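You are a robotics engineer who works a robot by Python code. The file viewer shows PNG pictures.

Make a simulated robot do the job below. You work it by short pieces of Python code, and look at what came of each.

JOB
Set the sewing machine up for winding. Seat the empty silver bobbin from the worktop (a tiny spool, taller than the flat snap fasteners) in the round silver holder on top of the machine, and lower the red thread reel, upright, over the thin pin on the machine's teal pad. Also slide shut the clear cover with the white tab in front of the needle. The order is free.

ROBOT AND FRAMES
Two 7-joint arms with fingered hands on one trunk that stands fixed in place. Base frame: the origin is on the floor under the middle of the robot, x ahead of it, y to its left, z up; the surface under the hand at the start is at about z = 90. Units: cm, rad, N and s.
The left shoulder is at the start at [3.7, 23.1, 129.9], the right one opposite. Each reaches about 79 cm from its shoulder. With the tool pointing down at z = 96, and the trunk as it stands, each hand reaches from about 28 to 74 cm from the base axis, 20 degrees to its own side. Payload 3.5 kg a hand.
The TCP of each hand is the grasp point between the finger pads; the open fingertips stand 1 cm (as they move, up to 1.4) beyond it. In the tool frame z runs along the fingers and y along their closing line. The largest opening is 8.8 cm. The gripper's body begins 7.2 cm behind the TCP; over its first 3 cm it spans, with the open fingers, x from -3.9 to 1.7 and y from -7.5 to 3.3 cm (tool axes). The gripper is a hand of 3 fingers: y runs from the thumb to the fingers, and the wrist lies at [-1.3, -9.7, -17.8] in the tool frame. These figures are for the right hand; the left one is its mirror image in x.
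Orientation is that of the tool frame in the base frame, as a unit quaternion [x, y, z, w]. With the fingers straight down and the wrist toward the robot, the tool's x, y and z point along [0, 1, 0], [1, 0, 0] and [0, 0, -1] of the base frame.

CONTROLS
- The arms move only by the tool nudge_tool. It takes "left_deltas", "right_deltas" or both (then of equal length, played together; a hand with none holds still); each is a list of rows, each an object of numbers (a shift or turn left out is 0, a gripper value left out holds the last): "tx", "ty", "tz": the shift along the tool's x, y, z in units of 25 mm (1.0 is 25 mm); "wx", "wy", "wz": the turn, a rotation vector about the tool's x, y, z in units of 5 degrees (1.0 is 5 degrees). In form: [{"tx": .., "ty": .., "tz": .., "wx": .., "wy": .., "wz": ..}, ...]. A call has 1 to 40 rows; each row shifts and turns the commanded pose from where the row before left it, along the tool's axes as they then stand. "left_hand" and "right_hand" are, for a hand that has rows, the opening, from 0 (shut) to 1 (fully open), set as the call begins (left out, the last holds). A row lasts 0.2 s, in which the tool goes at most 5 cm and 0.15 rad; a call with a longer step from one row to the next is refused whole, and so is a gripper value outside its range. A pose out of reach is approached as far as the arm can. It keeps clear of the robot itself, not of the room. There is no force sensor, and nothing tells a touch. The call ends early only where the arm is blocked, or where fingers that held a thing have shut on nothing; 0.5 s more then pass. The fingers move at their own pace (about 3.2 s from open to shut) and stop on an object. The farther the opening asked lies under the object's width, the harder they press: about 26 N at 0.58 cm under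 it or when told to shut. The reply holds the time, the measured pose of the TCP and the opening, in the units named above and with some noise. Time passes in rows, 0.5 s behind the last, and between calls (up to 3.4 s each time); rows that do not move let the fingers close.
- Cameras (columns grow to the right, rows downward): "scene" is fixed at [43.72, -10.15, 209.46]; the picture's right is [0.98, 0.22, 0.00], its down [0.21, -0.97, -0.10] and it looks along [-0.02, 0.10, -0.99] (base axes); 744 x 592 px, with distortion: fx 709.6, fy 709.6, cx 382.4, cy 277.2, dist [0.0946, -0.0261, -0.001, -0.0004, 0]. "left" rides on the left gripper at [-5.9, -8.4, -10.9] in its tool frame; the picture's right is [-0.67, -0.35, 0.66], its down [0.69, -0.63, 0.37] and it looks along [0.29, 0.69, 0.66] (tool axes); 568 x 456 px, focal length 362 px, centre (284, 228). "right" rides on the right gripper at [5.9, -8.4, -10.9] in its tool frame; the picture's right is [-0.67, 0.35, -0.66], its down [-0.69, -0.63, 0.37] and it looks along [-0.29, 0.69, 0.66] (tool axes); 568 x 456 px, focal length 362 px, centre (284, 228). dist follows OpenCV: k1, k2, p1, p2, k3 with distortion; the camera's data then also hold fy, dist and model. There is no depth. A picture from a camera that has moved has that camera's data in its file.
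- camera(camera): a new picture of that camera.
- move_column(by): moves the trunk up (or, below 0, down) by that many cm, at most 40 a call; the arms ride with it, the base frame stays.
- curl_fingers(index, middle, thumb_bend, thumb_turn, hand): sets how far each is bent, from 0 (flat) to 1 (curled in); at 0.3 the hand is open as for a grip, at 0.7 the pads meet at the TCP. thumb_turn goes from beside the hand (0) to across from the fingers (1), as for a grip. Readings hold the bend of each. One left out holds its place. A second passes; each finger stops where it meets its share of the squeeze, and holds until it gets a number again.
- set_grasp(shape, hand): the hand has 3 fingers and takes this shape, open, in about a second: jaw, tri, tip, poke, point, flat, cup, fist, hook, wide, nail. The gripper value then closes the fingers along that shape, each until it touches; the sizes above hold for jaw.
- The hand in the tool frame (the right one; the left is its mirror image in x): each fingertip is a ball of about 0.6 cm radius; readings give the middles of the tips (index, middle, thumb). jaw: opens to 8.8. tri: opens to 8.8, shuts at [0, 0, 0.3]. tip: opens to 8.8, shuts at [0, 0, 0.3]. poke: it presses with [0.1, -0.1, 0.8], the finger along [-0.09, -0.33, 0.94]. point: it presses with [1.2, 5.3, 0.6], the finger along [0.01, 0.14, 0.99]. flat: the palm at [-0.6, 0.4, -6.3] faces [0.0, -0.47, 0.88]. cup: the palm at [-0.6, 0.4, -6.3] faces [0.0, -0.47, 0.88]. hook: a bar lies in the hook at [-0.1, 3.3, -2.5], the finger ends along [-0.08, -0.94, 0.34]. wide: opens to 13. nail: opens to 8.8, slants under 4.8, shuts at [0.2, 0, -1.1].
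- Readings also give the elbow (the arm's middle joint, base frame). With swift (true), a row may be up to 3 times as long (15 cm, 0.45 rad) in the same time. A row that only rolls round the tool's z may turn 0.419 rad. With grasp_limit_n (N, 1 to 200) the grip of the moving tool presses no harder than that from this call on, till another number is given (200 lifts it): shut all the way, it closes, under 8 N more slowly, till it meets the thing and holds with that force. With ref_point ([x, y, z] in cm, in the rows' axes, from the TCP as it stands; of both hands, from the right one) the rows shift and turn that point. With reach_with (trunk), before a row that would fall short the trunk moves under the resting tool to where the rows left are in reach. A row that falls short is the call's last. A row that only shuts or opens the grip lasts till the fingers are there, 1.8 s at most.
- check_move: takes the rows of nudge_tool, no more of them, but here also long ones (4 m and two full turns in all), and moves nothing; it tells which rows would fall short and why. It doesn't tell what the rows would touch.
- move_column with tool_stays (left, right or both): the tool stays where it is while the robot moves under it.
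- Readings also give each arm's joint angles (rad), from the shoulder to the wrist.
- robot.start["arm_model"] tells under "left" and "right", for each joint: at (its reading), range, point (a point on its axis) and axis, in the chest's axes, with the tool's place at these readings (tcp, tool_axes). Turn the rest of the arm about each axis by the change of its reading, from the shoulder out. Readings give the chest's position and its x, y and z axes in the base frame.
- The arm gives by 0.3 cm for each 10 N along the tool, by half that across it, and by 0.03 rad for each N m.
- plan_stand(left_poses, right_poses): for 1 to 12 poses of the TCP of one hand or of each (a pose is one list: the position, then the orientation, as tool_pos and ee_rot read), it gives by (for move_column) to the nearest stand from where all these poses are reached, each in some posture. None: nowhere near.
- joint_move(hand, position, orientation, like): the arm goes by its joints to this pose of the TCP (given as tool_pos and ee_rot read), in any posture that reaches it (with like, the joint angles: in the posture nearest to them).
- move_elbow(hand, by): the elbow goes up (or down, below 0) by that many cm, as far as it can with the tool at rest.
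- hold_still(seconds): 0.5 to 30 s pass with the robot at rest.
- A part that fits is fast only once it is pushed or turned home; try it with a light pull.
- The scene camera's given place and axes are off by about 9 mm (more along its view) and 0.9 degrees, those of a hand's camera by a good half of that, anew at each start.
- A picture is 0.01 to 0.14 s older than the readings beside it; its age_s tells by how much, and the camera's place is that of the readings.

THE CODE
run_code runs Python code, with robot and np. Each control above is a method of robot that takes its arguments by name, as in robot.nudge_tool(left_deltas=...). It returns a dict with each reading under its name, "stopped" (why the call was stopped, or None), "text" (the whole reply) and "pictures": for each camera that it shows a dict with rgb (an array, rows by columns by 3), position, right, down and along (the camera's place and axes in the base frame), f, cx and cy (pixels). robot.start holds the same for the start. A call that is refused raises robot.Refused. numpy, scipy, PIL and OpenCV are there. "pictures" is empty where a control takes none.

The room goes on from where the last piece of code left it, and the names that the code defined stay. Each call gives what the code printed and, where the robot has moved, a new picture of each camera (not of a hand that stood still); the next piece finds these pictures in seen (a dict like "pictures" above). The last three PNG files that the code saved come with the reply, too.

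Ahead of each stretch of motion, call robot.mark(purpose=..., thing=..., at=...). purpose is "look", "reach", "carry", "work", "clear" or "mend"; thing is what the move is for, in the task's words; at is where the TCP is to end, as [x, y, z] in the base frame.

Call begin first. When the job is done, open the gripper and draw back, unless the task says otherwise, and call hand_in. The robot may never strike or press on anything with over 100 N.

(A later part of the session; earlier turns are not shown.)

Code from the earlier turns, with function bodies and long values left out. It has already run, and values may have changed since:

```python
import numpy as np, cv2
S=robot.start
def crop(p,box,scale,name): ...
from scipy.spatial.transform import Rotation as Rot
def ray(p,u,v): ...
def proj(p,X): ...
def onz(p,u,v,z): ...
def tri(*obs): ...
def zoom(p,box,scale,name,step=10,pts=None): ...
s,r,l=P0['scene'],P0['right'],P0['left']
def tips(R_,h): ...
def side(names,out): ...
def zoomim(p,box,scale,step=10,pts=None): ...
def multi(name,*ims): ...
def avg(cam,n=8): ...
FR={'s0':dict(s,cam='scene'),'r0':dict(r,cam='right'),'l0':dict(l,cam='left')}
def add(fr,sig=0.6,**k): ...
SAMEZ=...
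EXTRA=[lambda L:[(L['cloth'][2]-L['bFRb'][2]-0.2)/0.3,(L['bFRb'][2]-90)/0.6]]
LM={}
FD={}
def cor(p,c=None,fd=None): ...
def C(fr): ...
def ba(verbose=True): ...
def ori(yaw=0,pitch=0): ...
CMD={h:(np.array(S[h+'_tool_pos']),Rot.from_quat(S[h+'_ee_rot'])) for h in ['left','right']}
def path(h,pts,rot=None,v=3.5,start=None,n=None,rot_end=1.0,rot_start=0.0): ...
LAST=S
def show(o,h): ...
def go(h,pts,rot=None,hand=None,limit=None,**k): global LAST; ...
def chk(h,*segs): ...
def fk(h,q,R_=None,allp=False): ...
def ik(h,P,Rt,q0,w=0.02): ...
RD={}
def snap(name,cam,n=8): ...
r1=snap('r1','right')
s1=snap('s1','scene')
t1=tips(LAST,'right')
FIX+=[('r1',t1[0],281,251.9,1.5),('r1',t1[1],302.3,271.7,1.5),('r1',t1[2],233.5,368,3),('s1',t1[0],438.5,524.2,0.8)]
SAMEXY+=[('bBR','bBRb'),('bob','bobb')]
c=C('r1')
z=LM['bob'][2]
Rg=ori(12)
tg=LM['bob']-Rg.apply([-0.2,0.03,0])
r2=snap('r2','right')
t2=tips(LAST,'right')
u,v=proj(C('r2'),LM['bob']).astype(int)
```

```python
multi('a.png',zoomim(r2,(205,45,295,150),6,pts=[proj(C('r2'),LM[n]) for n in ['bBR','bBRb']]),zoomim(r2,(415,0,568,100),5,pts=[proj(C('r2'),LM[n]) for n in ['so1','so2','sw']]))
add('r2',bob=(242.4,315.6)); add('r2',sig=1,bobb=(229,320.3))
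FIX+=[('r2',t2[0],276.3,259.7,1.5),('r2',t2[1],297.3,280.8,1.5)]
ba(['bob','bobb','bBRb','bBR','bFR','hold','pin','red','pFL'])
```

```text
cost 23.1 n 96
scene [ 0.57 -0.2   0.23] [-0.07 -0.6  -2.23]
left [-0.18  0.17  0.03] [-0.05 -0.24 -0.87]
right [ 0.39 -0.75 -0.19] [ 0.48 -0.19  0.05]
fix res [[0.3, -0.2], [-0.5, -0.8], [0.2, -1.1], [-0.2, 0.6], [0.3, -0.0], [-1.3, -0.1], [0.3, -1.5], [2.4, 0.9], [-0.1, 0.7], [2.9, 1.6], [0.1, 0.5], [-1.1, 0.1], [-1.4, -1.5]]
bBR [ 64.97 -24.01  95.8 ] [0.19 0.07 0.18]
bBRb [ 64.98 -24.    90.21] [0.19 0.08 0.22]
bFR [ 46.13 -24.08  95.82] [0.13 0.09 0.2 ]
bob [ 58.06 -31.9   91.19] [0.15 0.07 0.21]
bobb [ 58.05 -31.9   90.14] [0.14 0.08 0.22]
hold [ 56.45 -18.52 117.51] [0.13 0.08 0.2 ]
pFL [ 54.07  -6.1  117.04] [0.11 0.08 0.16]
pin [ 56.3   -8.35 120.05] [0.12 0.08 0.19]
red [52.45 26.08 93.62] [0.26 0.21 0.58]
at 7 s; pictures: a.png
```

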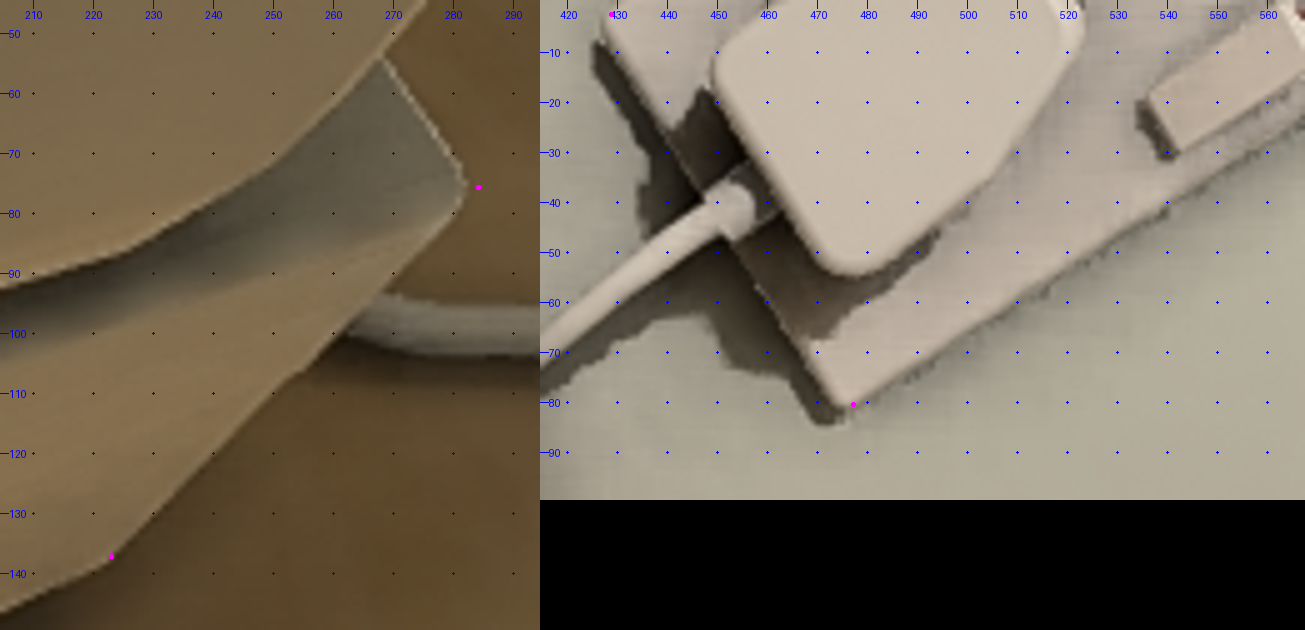

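```python
add('r2',sig=0.8,bBRb=(223,137.5),so2=(476,82))
tg=LM['bob']-Rg.apply([-0.2,0.03,0]); tg[2]=91.15
o=go('right',[tg+[0.22,-0.08,0.03]],Rg,n=4)
r3=snap('r3','right'); t3=tips(LAST,'right'); print(t3, tg)
def intool(h,X,R_=None):
    R_=LAST if R_ is None else R_
    return Rot.from_quat(R_[h+'_ee_rot']).inv().apply(np.array(X)-R_[h+'_tool_pos'])
def circ(c,R,n=24,ax=None):
    a=np.linspace(0,2*np.pi,n,endpoint=False); P=np.c_[np.cos(a),np.sin(a),0*a]*R
    if ax is not None: P=Rot.align_vectors([ax],[[0,0,1]])[0].apply(P)
    return np.array(c)+P
print(intool('right',LM['bob']))
zoom(r3,(200,240,340,380),7,'a.png',pts=[proj(C('r3'),t) for t in list(t3)+list(circ(LM['bob'],1.03))])
```

```text
t 8.4 stopped None
  tool_pos [58.07, -31.61, 91.39]
  ee_rot [0.628, 0.778, 0.0, -0.003]
  finger_gap 3.21
  bend [0.54, 0.55, 0.56, 1.0]
  fingertips [[0.42, 2.28, 0.39], [-0.94, 2.25, 0.32], [0.0, -2.31, 0.23]]
  joint angles [1.068, 1.052, -1.41, 1.323, -2.121, 0.599, -2.763]
  elbow [24.87, -44.74, 122.05]
  cmd [ 58.209 -31.792  91.18 ] err [-0.139  0.182  0.21 ] rot err deg [0.216 0.267 0.179] chest [-1.63, -0.11, 126.94]
[[ 60.208 -30.717  90.993]
 [ 60.466 -32.053  91.057]
 [ 55.811 -32.096  91.169]] [ 57.989 -31.712  91.15 ]
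[-0.284 -0.07   0.204]
at 8 s; pictures: scene, right, a.png
```

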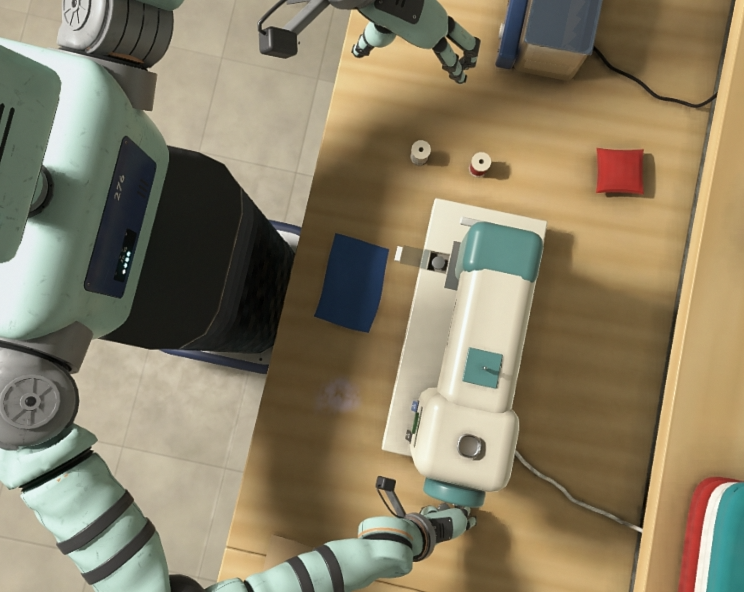

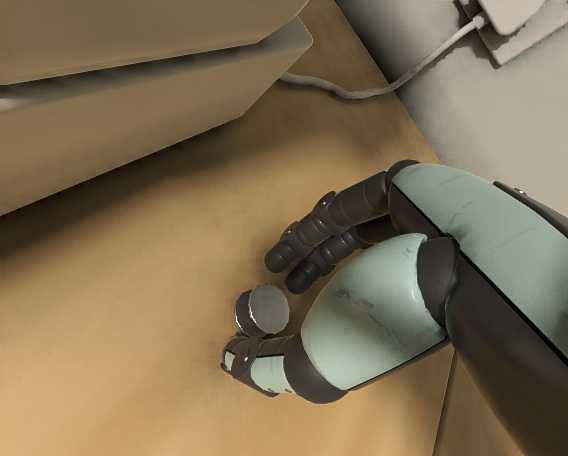

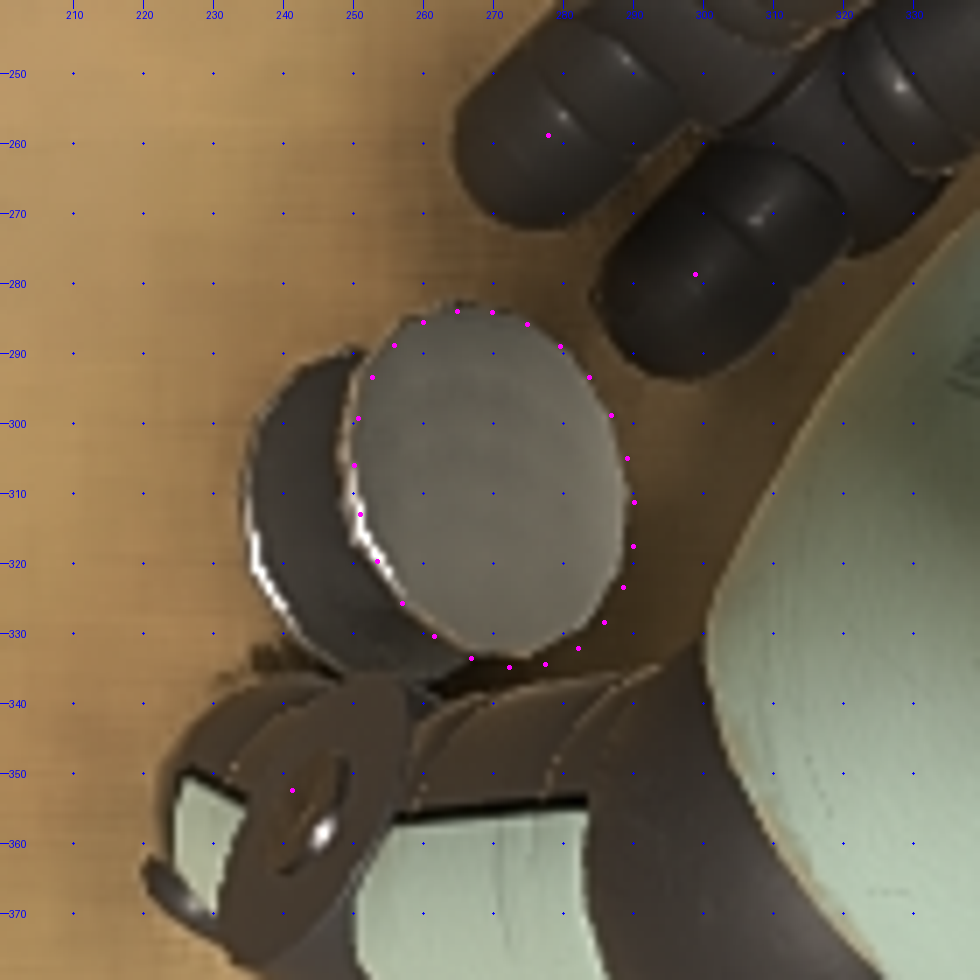

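```python
add('r3',bob=(269.5,307.8)); add('r3',sig=1,bobb=(253,313.3))
o=go('right',[CMD['right'][0]+[0,-0.06,-0.3]],Rg,n=1)
def grip(h,val,limit=None,n=1):
    global LAST
    a={h+'_deltas':[{}]*n,h+'_hand':val}
    if limit is not None: a['grasp_limit_n']=limit
    LAST=robot.nudge_tool(**a); show(LAST,h); return LAST
if 90.95<o['right_tool_pos'][2]<91.22:
    grip('right',0,8,n=2)
r4=snap('r4','right'); t4=tips(LAST,'right'); print(t4)
zoom(r4,(200,240,340,380),7,'a.png',pts=[proj(C('r4'),t) for t in list(t4)+list(circ(LM['bob'],1.03))])
```

```text
t 8.8 stopped None
  tool_pos [58.03, -31.72, 90.99]
  ee_rot [0.627, 0.779, 0.0, -0.003]
  finger_gap 3.21
  bend [0.54, 0.55, 0.56, 1.0]
  fingertips [[0.42, 2.28, 0.39], [-0.94, 2.25, 0.32], [0.0, -2.31, 0.23]]
  joint angles [1.063, 1.051, -1.412, 1.319, -2.124, 0.592, -2.759]
  elbow [24.44, -45.06, 121.7]
  cmd [ 58.209 -31.852  90.88 ] err [-0.179  0.132  0.11 ] rot err deg [0.216 0.267 0.34 ] chest [-1.64, -0.11, 126.94]
t 10.3 stopped None
  tool_pos [58.05, -31.73, 91.0]
  ee_rot [0.628, 0.778, 0.0, -0.003]
  finger_gap 1.42
  bend [0.64, 0.63, 0.63, 1.0]
  fingertips [[0.55, 1.18, 0.44], [-0.82, 1.36, 0.29], [0.01, -1.34, 0.24]]
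  joint angles [1.063, 1.051, -1.412, 1.319, -2.124, 0.593, -2.759]
  elbow [24.63, -44.74, 122.12]
  cmd [ 58.209 -31.852  90.88 ] err [-0.159  0.122  0.12 ] rot err deg [0.216 0.267 0.179] chest [-1.63, -0.12, 126.94]
[[ 59.085 -30.942  90.558]
 [ 59.551 -32.244  90.701]
 [ 56.737 -32.002  90.765]]
at 10 s; pictures: scene, right, a.png
```

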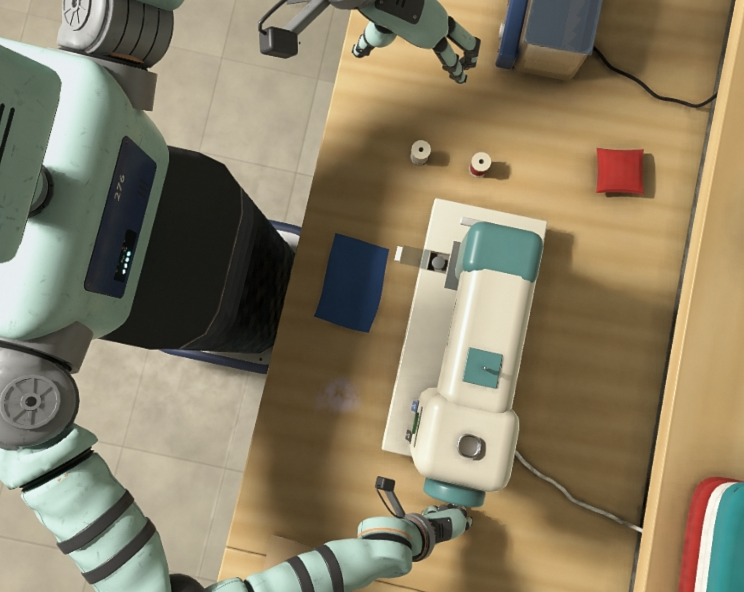

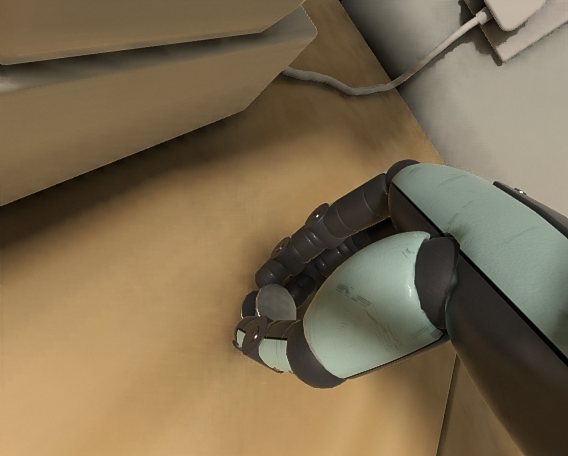

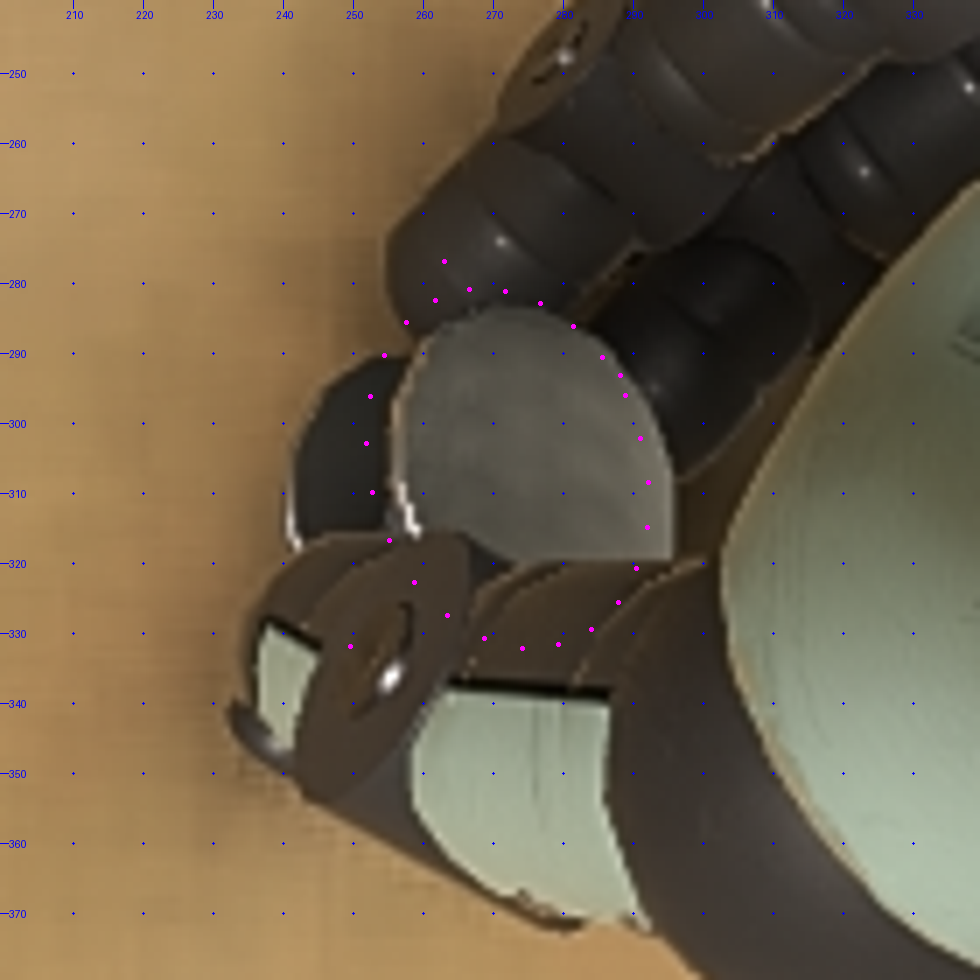

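```python
Rh=ori(5)
pts=[(58.1,-32.0,94),(56.8,-33,105),(56,-32.3,116),(55.8,-28,121.5),(56,-22,121.8)]
rows,_=path('right',pts,Rh,rot_start=0.08,rot_end=0.6); c=robot.check_move(right_deltas=rows)['text']; print(len(rows),c)
if c.startswith('every'):
    robot.mark(purpose='carry',thing='empty silver bobbin',at=[56.45,-18.3,118.5])
    o=go('right',pts,Rh,rot_start=0.08,rot_end=0.6)
    r5=snap('r5','right'); s5=snap('s5','scene'); t5=tips(LAST,'right')
    zoom(r5,(130,190,320,370),5.5,'a.png',pts=[proj(C('r5'),t) for t in list(t5)+list(circ(LM['hold'],1.4))])
    zoom(r5,(0,40,140,200),6,'b.png',pts=[proj(C('r5'),LM[n]) for n in ['pin','pFL','pFR','pBL','pBR']])
    zoom(s5,(420,420,510,500),9,'c.png',pts=[proj(C('s5'),t) for t in t5])
```

```text
16 every row is in reach
right fingertips at the last pose, as now bent (base frame): [[57.0, -21.3, 121.5], [57.3, -22.7, 121.6], [54.4, -22.1, 121.7]]
t 13.9 stopped None
  tool_pos [55.82, -21.85, 121.99]
  ee_rot [0.674, 0.739, 0.0, 0.001]
  finger_gap 1.44
  bend [0.65, 0.63, 0.63, 1.0]
  fingertips [[0.45, 1.17, 0.29], [-0.96, 1.29, 0.3], [0.01, -1.34, 0.24]]
  joint angles [1.686, 1.206, -1.354, 1.691, -2.138, 1.37, -2.686]
  elbow [25.06, -43.68, 137.81]
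  cmd [ 56.  -22.  121.8] err [-0.18  0.15  0.19] rot err deg [-0.077 -0.084  0.268] chest [-1.57, 0.03, 126.98]
at 14 s; pictures: scene, right, a.png, b.png, c.png
```

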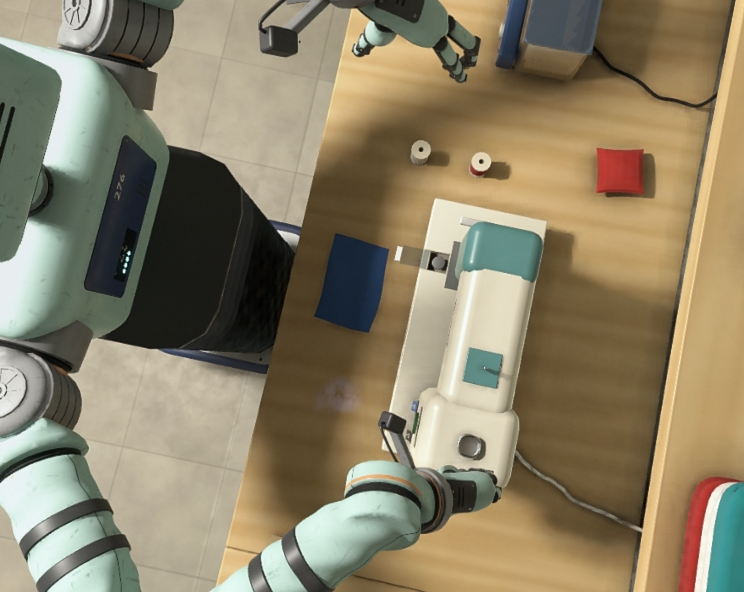

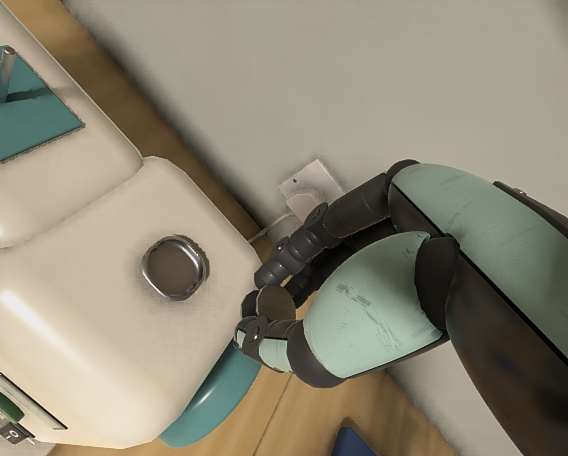

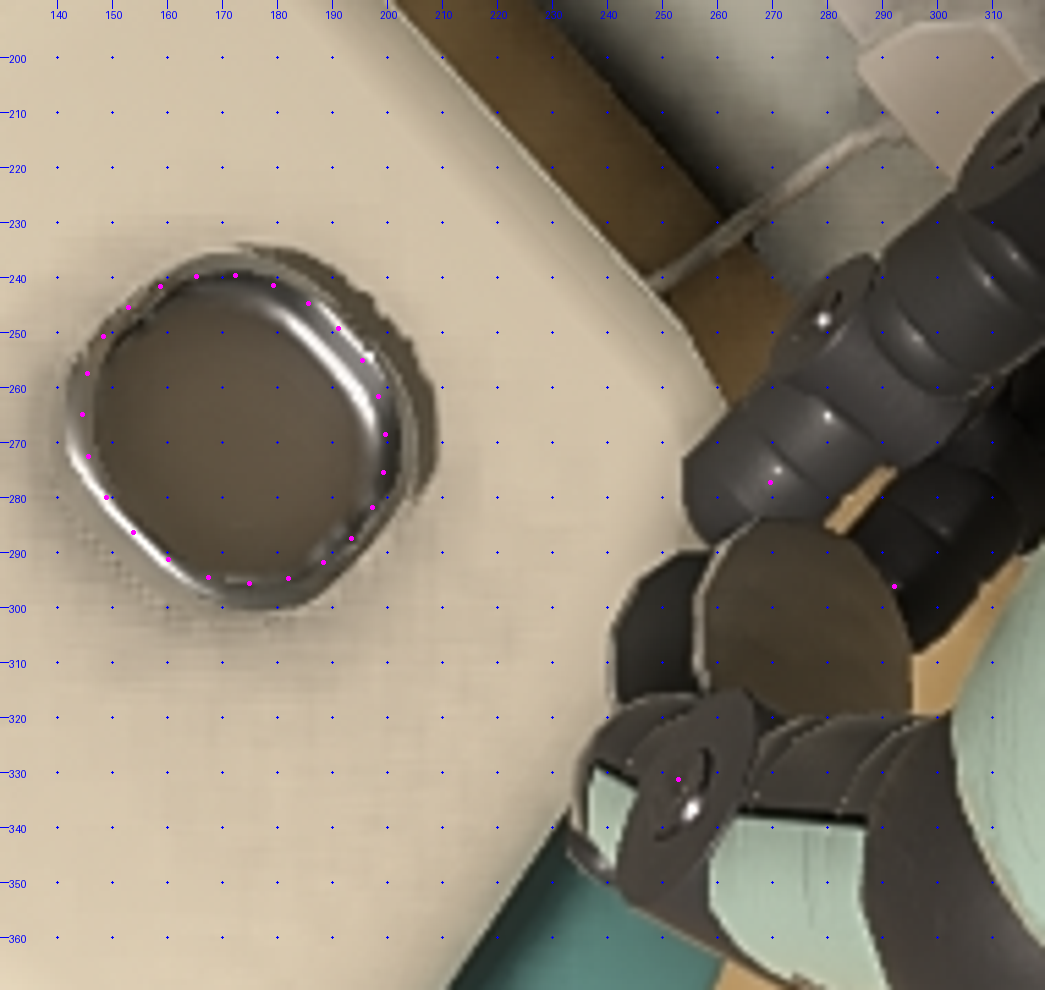

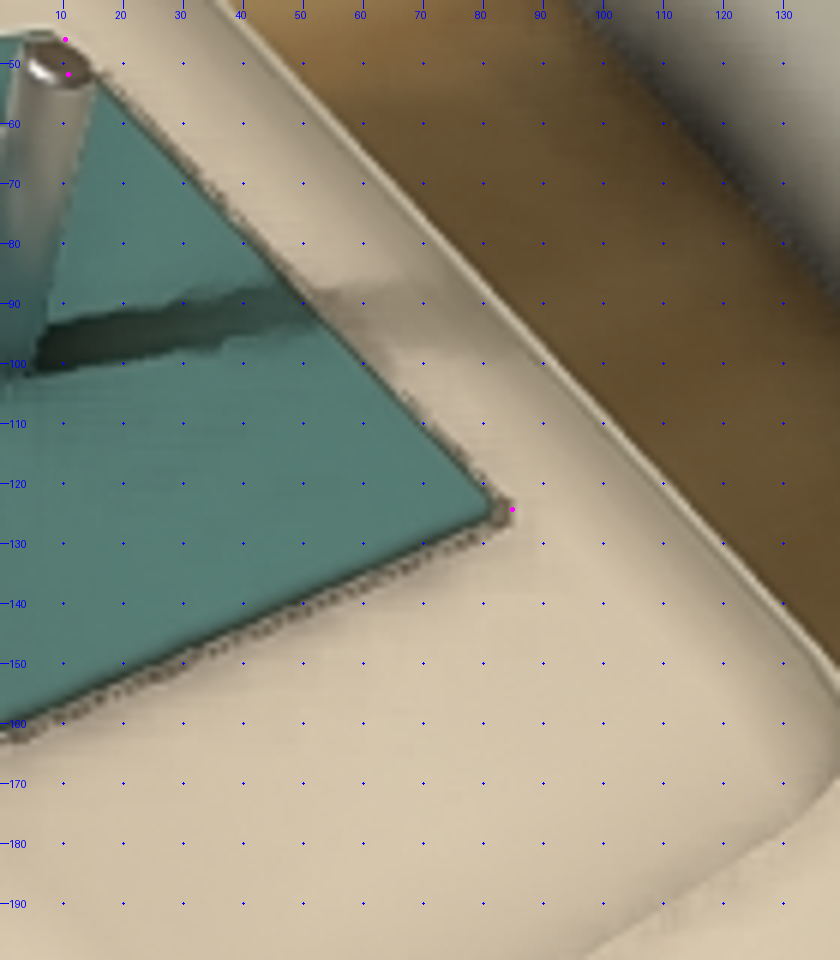

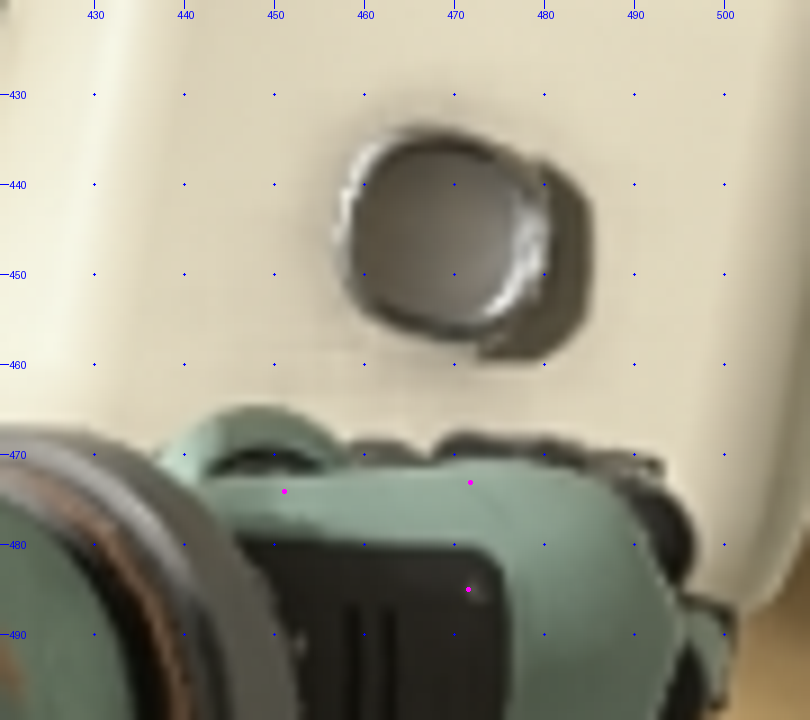

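```python
def sq(c,R,e=2.6,n=48):
    a=np.linspace(0,2*np.pi,n,endpoint=False); k=(np.abs(np.cos(a))**e+np.abs(np.sin(a))**e)**(-1/e)
    return np.array(c)+np.c_[k*np.cos(a),k*np.sin(a),0*a]*R
def bb(fr,P):
    q=np.array([proj(C(fr),x) for x in P]); return np.r_[q.min(0),q.max(0)]
b=bb('r5',sq(LM['hold'],1.5)); print(b,(b[:2]+b[2:])/2,proj(C('r5'),LM['hold']))
off=proj(C('r5'),LM['hold'])-(b[:2]+b[2:])/2
add('r5',hold=tuple(np.array([173.3,268])+off),pin=(9.2,50.2),pBR=(81.8,124.3)); add('r5',sig=1.2,pBL=(7.5,44.5))
FIX+=[('r5',t5[0],267,277.5,1.5)]
multi('a.png',zoomim(r5,(270,150,350,230),6,pts=[proj(C('r5'),LM[n]) for n in ['so1','screw']]),zoomim(r5,(0,360,80,450),6),zoomim(r,(160,205,225,290),6))
ba(['bob','bobb','hold','pin','red','pFL','pBR'])
for fr,uv in [('r4',(276.5,308.6)),('r5',(276.7,309))]:
    o_,d=ray(C(fr),*uv)
    for tt in [14.3,14.6,14.9,15.2]: print(fr,tt,intool('right',o_+tt*d,RD[fr]),(o_+tt*d)[2],bb(fr,circ(o_+tt*d,1.03)))
print(bb('r3',circ(LM['bob'],1.03)),bb('r2',circ(LM['bob'],1.03)),bb('r1',circ(LM['bob'],1.03)))
zoom(r5,(130,225,220,315),10,'b.png',pts=[proj(C('r5'),t) for t in list(sq(LM['hold'],1.5))+list(sq(LM['hold']-[0,0,.5],1.25))])
```

```text
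[139.498 235.31  203.55  300.308] [171.524 267.809] [173.484 266.765]
cost 29.2 n 114
scene [ 0.6  -0.16  0.25] [-0.14 -0.55 -2.24]
left [-0.16  0.14  0.04] [-0.03 -0.23 -0.89]
right [ 0.4  -0.79 -0.14] [ 0.51 -0.19  0.12]
fix res [[-0.1, -0.2], [-0.8, -0.8], [0.1, -1.0], [-0.3, 0.6], [0.4, -0.1], [-1.1, -0.2], [0.5, -1.6], [2.0, 1.0], [-0.4, 0.8], [2.2, 2.3], [0.2, 0.5], [-1.5, 0.1], [-1.7, -1.3], [2.0, -0.2]]
bob [ 58.05 -31.87  91.23] [0.13 0.06 0.18]
bobb [ 58.04 -31.86  90.17] [0.13 0.07 0.19]
hold [ 56.47 -18.58 117.63] [0.13 0.06 0.2 ]
pBR [ 58.58 -10.61 117.03] [0.11 0.06 0.15]
pFL [ 54.06  -6.12 117.09] [0.11 0.07 0.15]
pin [ 56.3   -8.37 120.12] [0.1  0.07 0.14]
red [52.47 26.09 93.65] [0.25 0.2  0.57]
r4 14.3 [-0.146 -0.299 -0.633] 91.63303438490628 [254.757 282.689 296.348 336.056]
r4 14.6 [-0.266 -0.139 -0.409] 91.40835037337803 [255.223 283.211 295.956 335.474]
r4 14.9 [-0.386  0.021 -0.186] 91.18366636184979 [255.67  283.713 295.58  334.915]
r4 15.2 [-0.506  0.181  0.038] 90.95898235032153 [256.098 284.195 295.218 334.379]
r5 14.3 [-0.072 -0.39  -0.576] 122.56583256225028 [255.255 282.95  296.452 336.466]
r5 14.6 [-0.193 -0.229 -0.353] 122.34340618319898 [255.713 283.472 296.061 335.887]
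r5 14.9 [-0.314 -0.069 -0.131] 122.12097980414767 [256.152 283.973 295.685 335.331]
r5 15.2 [-0.435  0.092  0.092] 121.89855342509637 [256.573 284.455 295.323 334.798]
[248.433 283.01  288.93  334.163] [222.793 293.088 260.725 338.823] [177.867 274.225 205.495 303.663]
at 14 s; pictures: a.png, b.png
```

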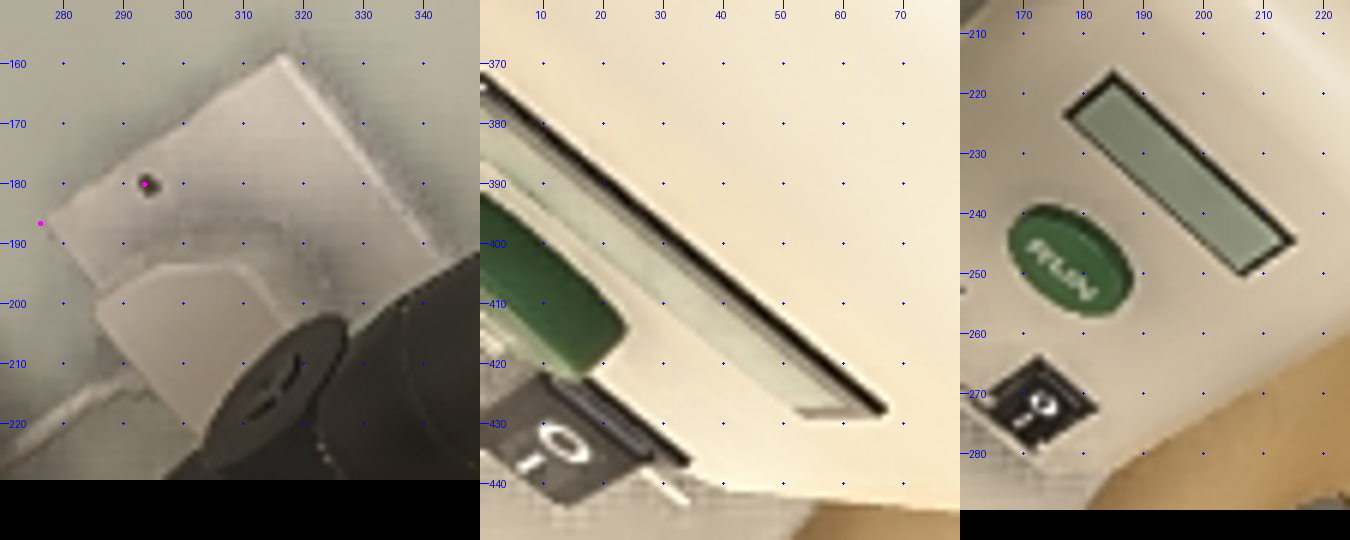

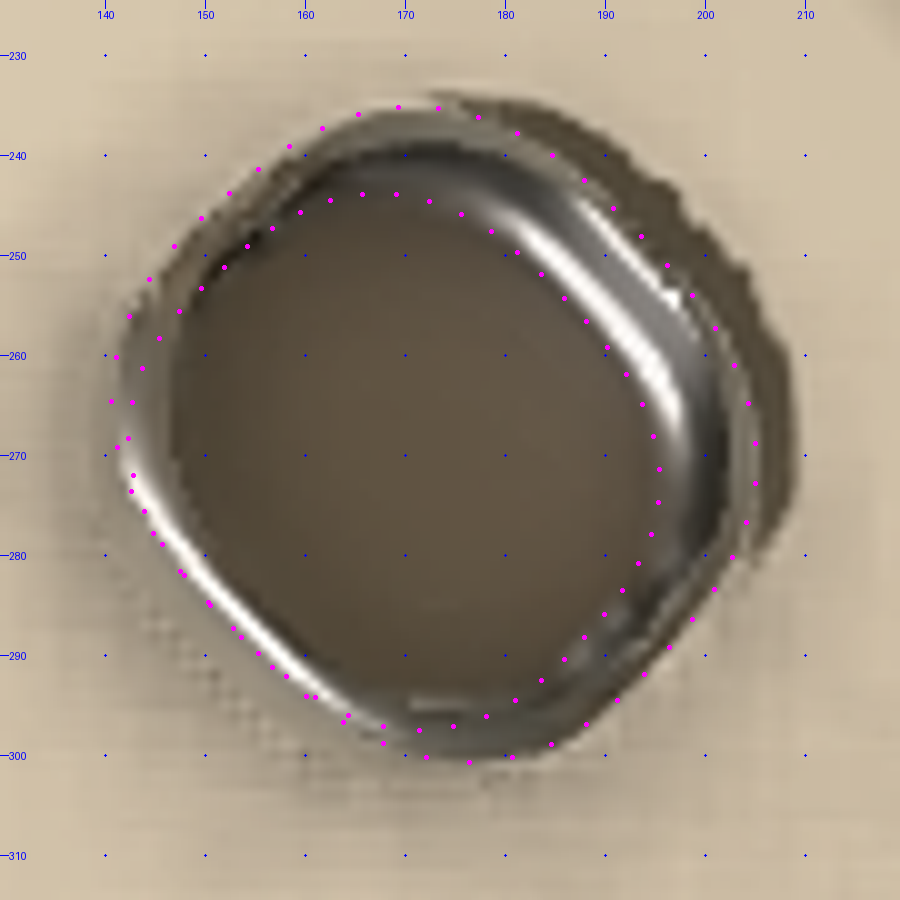

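```python
RD['r0']=S; RD['l0']=S
for f in ['r0','r1','r2','r3','r4','r5']:
    p=FR[f];R_=RD[f];Rt=Rot.from_quat(R_['right_ee_rot']); M=Rot.from_matrix(np.array([p['right'],p['down'],p['along']]).T)
    print(f,intool('right',p['position'],R_),np.degrees((Rt.inv()*M).as_rotvec()),p['position'],p['position']-R_['right_tool_pos'],p['along'],FD.get(f))
add('r5',screw=(294.2,180.3),lcd=(67.2,427.8)); add('r0',lcd=(215.4,244.7))
ba(['bob','bobb','hold','pin','pFL','pBR'])
```

```text
r0 [  5.845  -8.335 -10.89 ] [-41.559  46.884 130.87 ] [ 20.92 -12.2  150.78] [-8.32  5.83 10.91] [ 0.694 -0.284 -0.662] [ 0.001 -0.    -0.    -0.004 -0.011 -0.012]
r1 [  5.975  -8.281 -10.787] [-41.834  46.839 130.853] [ 44.55 -29.15 113.04] [-9.33  4.01 10.84] [ 0.738 -0.13  -0.662] [-0.001 -0.001  0.001 -0.017  0.014 -0.009]
r2 [  5.85   -8.344 -10.981] [-41.709  46.646 130.903] [ 48.4  -27.72 104.57] [-9.35  3.89 11.04] [ 0.735 -0.131 -0.665] [ 0.001 -0.    -0.    -0.002 -0.022  0.011]
r3 [  5.788  -8.327 -10.762] [-41.47   46.88  130.904] [ 48.76 -27.75 102.21] [-9.31  3.86 10.82] [ 0.735 -0.129 -0.665] [-0.     0.001 -0.     0.031  0.013 -0.   ]
r4 [  5.826  -8.309 -10.962] [-41.499  46.808 130.862] [ 48.75 -27.83 102.02] [-9.3   3.9  11.02] [ 0.735 -0.129 -0.665] None
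r5 [  5.934  -8.425 -10.88 ] [-41.683  46.944 130.76 ] [ 46.87 -16.7  132.85] [-8.95  5.15 10.86] [ 0.72  -0.222 -0.658] [-0.     0.     0.    -0.005 -0.001  0.011]
cost 29.7 n 117
scene [ 0.6  -0.12  0.28] [-0.2  -0.56 -2.22]
left [-0.13  0.12  0.05] [-0.03 -0.22 -0.9 ]
right [ 0.39 -0.79 -0.08] [ 0.51 -0.19  0.12]
fix res [[-0.1, -0.2], [-0.8, -0.8], [0.1, -1.0], [-0.2, 0.7], [0.5, -0.1], [-1.1, -0.3], [0.5, -1.6], [2.0, 1.0], [-0.4, 0.8], [2.3, 2.4], [0.2, 0.5], [-1.5, 0.2], [-1.7, -1.3], [2.1, -0.1]]
bob [ 58.05 -31.86  91.24] [0.13 0.06 0.18]
bobb [ 58.03 -31.85  90.18] [0.13 0.07 0.19]
hold [ 56.46 -18.57 117.65] [0.12 0.06 0.2 ]
pBR [ 58.57 -10.61 117.07] [0.11 0.06 0.14]
pFL [ 54.05  -6.12 117.12] [0.11 0.07 0.14]
pin [ 56.29  -8.37 120.15] [0.1  0.07 0.14]
at 14 s; pictures: none, as the robot has not moved
```

```python
MP={'right':np.array([5.87,-8.36,-10.88]),'left':np.array([-5.87,-8.36,-10.88])}
MR={'right':Rot.from_rotvec(np.radians([-41.626,46.833,130.86])),'left':Rot.from_rotvec(np.radians([-41.626,-46.833,-130.86]))}
TP={}
def fuse(f):
    p=FR[f];h=p['cam'];R_=RD[f]; Rt=Rot.from_quat(R_[h+'_ee_rot']); M=Rot.from_matrix(np.array([p['right'],p['down'],p['along']]).T)
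    Rm=Rot.concatenate([Rt,M*MR[h].inv()]).mean(); P=(np.array(R_[h+'_tool_pos'])+p['position']-Rm.apply(MP[h]))/2
    TP[f]=(P,Rm); Mm=(Rm*MR[h]).as_matrix(); p.update(position=P+Rm.apply(MP[h]),right=Mm[:,0],down=Mm[:,1],along=Mm[:,2])
    return np.degrees((Rt.inv()*M*MR[h].inv()).magnitude())
for f in ['r0','l0','r1','r2','r3','r4','r5']: print(f,round(fuse(f),2),TP[f][0])
def T(f,X): return TP[f][1].inv().apply(np.array(X)-TP[f][0])
def W(f,x): return TP[f][1].apply(np.array(x,float))+TP[f][0]
FIX[:]=[(f,(W(f,intool(FR[f]['cam'],X,RD[f])) if f in TP else X),u,v,sg) for f,X,u,v,sg in FIX]
def snap(name,cam,n=8):
    p=avg(cam,n); p.pop('rs'); FR[name]=p; RD[name]=LAST
    if cam!='scene': fuse(name)
    return p
ba(['bob','bobb','hold','pin','pFL','pBR'])
X=onz(C('r4'),277.2,308.2,LM['bob'][2]); print('in hand',T('r4',X))
BH=np.array([-0.32,-0.02,-0.18])
BIAS={'right':np.array([-0.18,0.13,0.15])}
tg=LM['hold']-Rh.apply(BH); tg[2]=119.2
o=go('right',[tg-BIAS['right']+[-0.1,-0.8,1.4],tg-BIAS['right']],Rh,n=5)
r6=snap('r6','right'); s6=snap('s6','scene'); print('bobbin top',W('r6',BH))
zoom(r6,(200,250,330,380),7.5,'a.png',pts=[proj(C('r6'),t) for t in list(sq(LM['hold'],1.5))+list(circ(W('r6',BH),1.03))+list(circ(W('r6',BH+[0,0,1.07]),1.03))])
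zoom(r6,(0,50,160,230),5,'b.png',pts=[proj(C('r6'),LM[n]) for n in ['pin','pFL','pFR','pBL','pBR']])
zoom(s6,(420,410,510,490),9,'c.png',pts=[proj(C('s6'),t) for t in tips(LAST,'right')])
```

```text
r0 0.06 [ 29.254 -18.039 139.874]
l0 0.08 [ 40.001  18.145 146.638]
r1 0.16 [ 53.91  -33.108 102.159]
r2 0.16 [ 57.755 -31.626  93.579]
r3 0.13 [ 58.093 -31.64   91.327]
r4 0.1 [ 58.077 -31.742  91.037]
r5 0.12 [ 55.791 -21.82  121.995]
cost 26.2 n 117
scene [ 0.62 -0.09  0.3 ] [-0.23 -0.53 -2.22]
left [-0.09  0.09  0.11] [-0.03 -0.25 -0.86]
right [ 0.44 -0.77 -0.03] [ 0.51 -0.21  0.11]
fix res [[0.2, 0.1], [-0.6, -0.5], [0.2, -1.0], [-0.2, 0.7], [0.3, -0.2], [-1.3, -0.3], [0.4, -1.6], [0.6, -0.1], [-1.8, -0.4], [0.7, -0.0], [0.1, 0.5], [0.2, 1.1], [0.1, -0.3], [0.9, 0.1]]
bob [ 58.06 -31.83  91.25] [0.13 0.06 0.18]
bobb [ 58.05 -31.82  90.19] [0.13 0.07 0.18]
hold [ 56.47 -18.56 117.67] [0.12 0.06 0.2 ]
pBR [ 58.59 -10.61 117.09] [0.11 0.06 0.14]
pFL [ 54.07  -6.11 117.14] [0.11 0.07 0.14]
pin [ 56.31  -8.37 120.17] [0.1  0.07 0.14]
in hand [-0.321 -0.03  -0.212]
t 15.4 stopped None
  tool_pos [56.49, -18.21, 119.41]
  ee_rot [0.673, 0.739, 0.0, 0.001]
  finger_gap 1.44
  bend [0.65, 0.64, 0.63, 1.0]
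  fingertips [[0.43, 1.2, 0.3], [-1.0, 1.3, 0.33], [0.01, -1.34, 0.24]]
  joint angles [1.667, 1.105, -1.377, 1.684, -2.21, 1.354, -2.58]
  elbow [27.05, -41.26, 136.58]
  cmd [ 56.643 -18.369 119.05 ] err [-0.153  0.159  0.36 ] rot err deg [-0.077 -0.085  0.352] chest [-1.57, 0.02, 126.98]
bobbin top [ 56.445 -18.453 119.559]
at 15 s; pictures: scene, right, a.png, b.png, c.png
```

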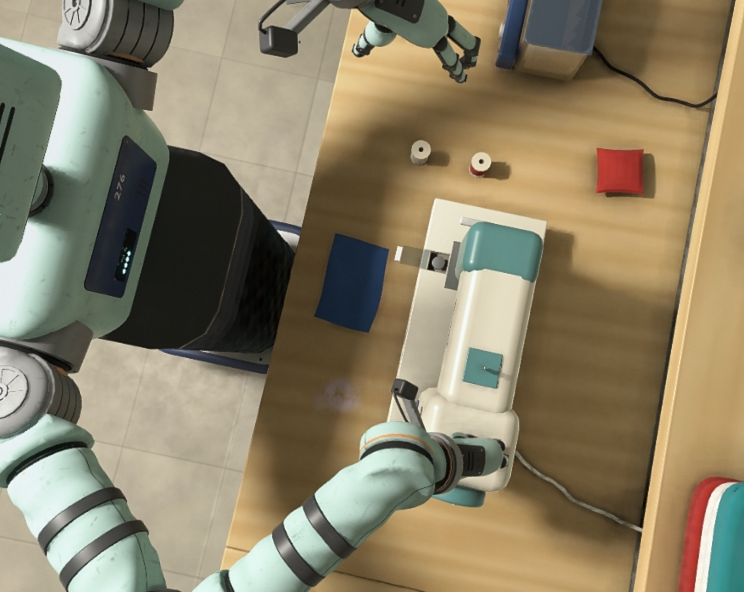

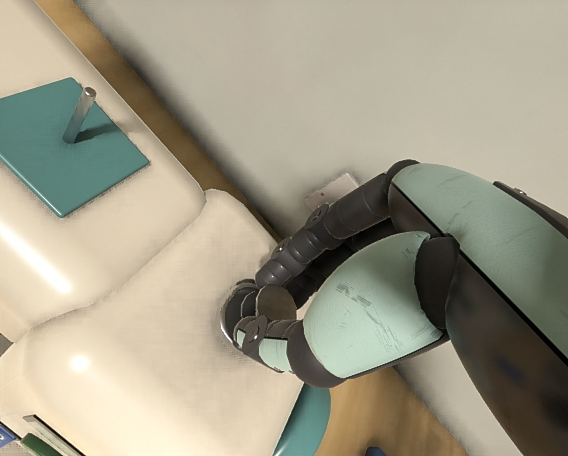

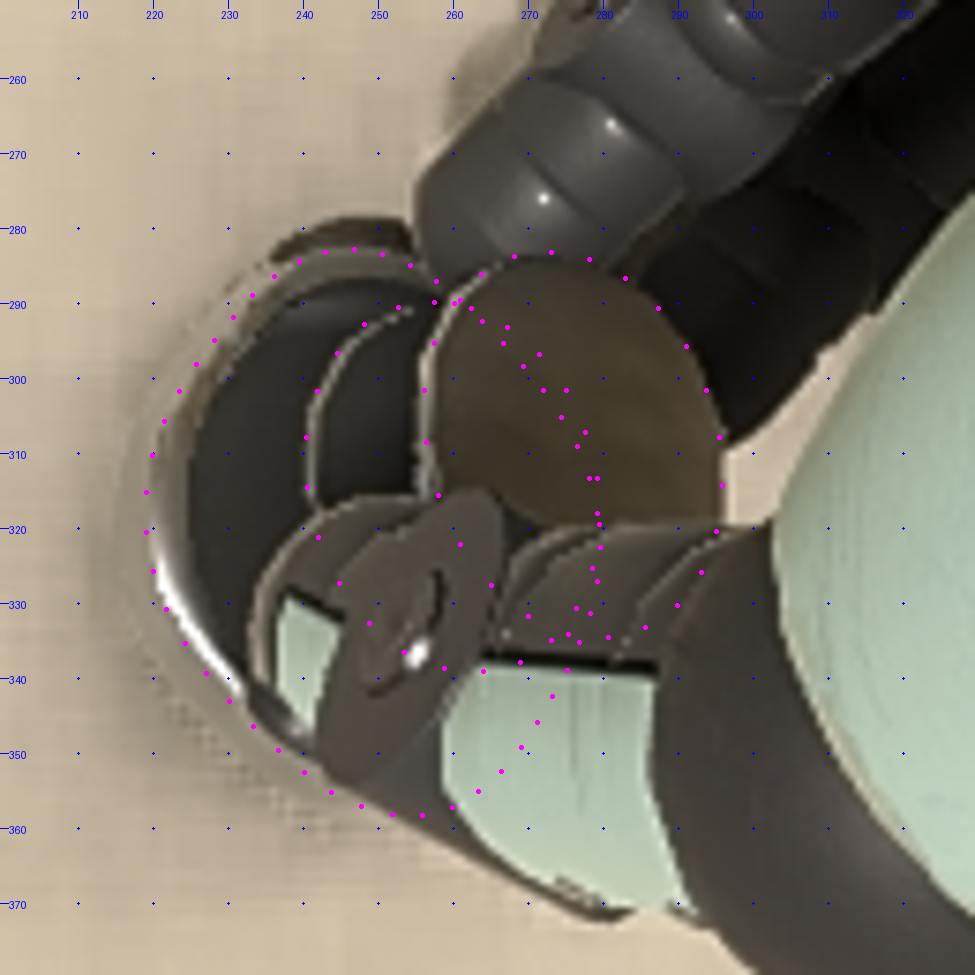

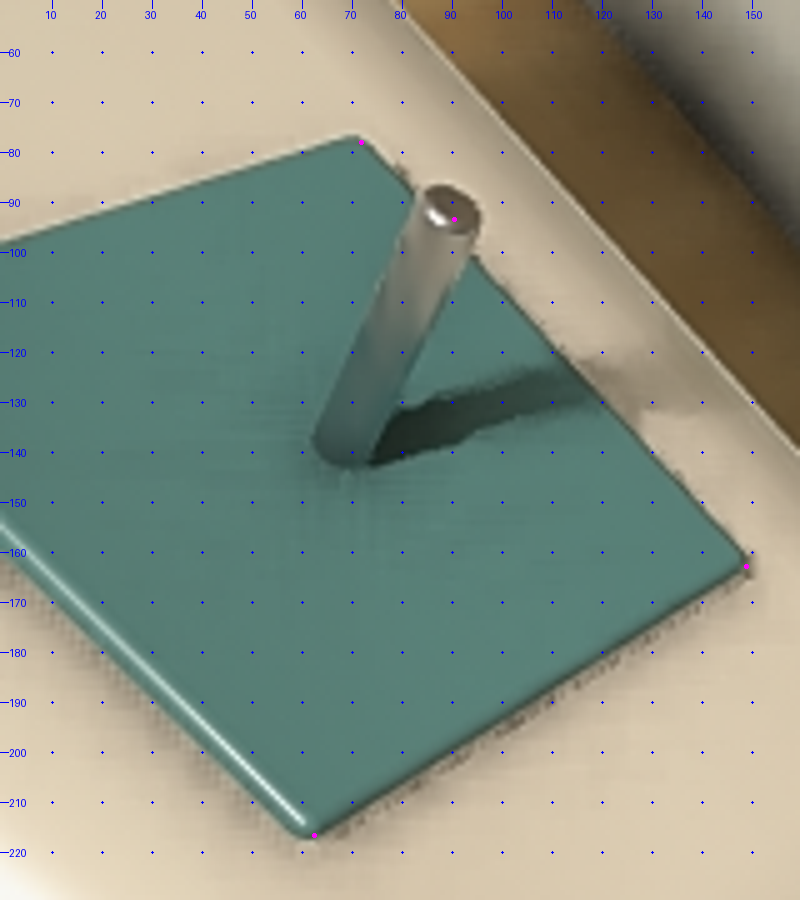

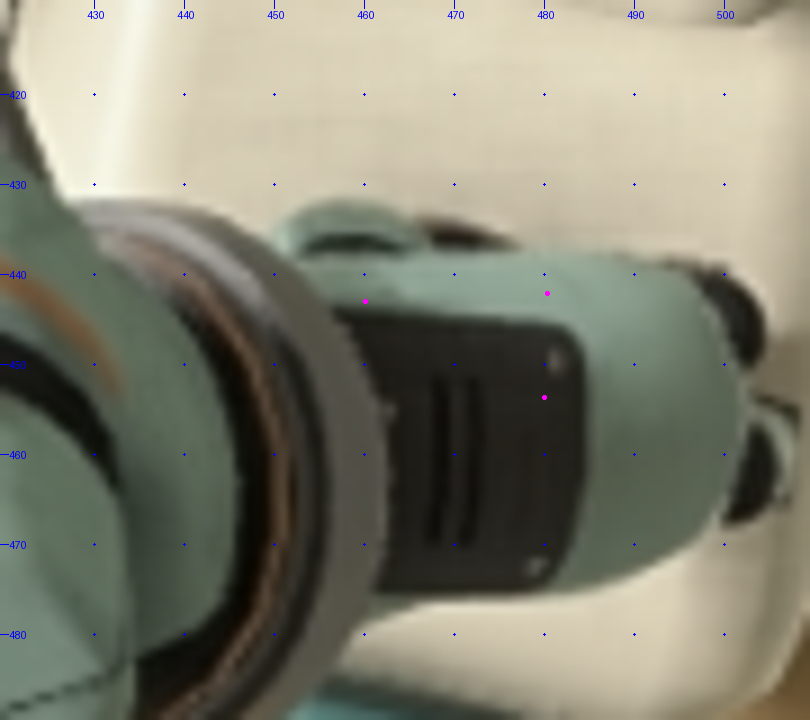

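```python
add('r6',pin=(89.8,91.5),pBL=(71,76.3),pBR=(148.7,162),pFR=(62,216)); add('r6',sig=1,pinb=(68.3,138),hold=tuple(proj(C('r6'),LM['hold'])+[0.3,-0.3]))
SAMEXY.append(('pin','pinb')); SAMEZ[1].append('pinb')
ba(['bob','hold','pin','pinb','pFL','pBR'])
bw=W('r6',BH)+(C('r6')['position']-cor(FR['r6'])['position']); print(bw)
d=LM['hold']+[0,0,1.03]-bw; print(d)
if np.abs(d[:2]).max()<0.25:
    o=go('right',[CMD['right'][0]+d],Rh,n=3)
    r7=snap('r7','right'); print('bobbin top',W('r7',BH))
    zoom(r7,(200,250,330,380),7.5,'a.png',pts=[proj(C('r7'),t) for t in list(sq(LM['hold'],1.5))+list(circ(W('r7',BH),1.03))+list(circ(W('r7',BH+[0,0,1.07]),1.03))])
    zoom(r7,(0,50,170,230),5,'b.png',pts=[proj(C('r7'),LM[n]) for n in ['pin','pinb','pFR','pBL','pBR']])
```

```text
cost 27.8 n 129
scene [ 0.61 -0.08  0.29] [-0.24 -0.56 -2.21]
left [-0.1   0.09  0.1 ] [-0.03 -0.26 -0.86]
right [ 0.46 -0.78 -0.04] [ 0.52 -0.2   0.13]
fix res [[0.2, 0.0], [-0.5, -0.6], [0.1, -1.0], [-0.2, 0.7], [0.4, -0.1], [-1.2, -0.2], [0.4, -1.5], [0.6, -0.1], [-1.8, -0.4], [0.6, 0.1], [0.1, 0.6], [0.2, 1.1], [0.1, -0.3], [0.8, 0.1]]
bob [ 58.07 -31.83  91.24] [0.13 0.06 0.18]
hold [ 56.46 -18.55 117.72] [0.11 0.06 0.16]
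pBR [ 58.57 -10.62 117.12] [0.1  0.05 0.13]
pFL [ 54.06  -6.11 117.18] [0.11 0.07 0.13]
pin [ 56.36  -8.33 120.12] [0.09 0.06 0.12]
pinb [ 56.38  -8.33 117.21] [0.1  0.06 0.14]
[ 56.444 -18.467 119.542]
[ 0.011 -0.085 -0.795]
t 16.4 stopped None
  tool_pos [56.39, -18.17, 118.67]
  ee_rot [0.674, 0.739, 0.002, 0.001]
  finger_gap 1.44
  bend [0.65, 0.64, 0.63, 1.0]
  fingertips [[0.39, 1.05, 0.3], [-1.02, 1.3, 0.21], [0.01, -1.34, 0.24]]
  joint angles [1.651, 1.105, -1.379, 1.689, -2.22, 1.34, -2.566]
  elbow [26.87, -41.45, 136.39]
  cmd [ 56.654 -18.453 118.255] err [-0.264  0.283  0.415] rot err deg [ 0.092 -0.239  0.268] chest [-1.85, 0.1, 127.1]
bobbin top [ 56.365 -18.498 118.765]
at 16 s; pictures: scene, right, a.png, b.png
```

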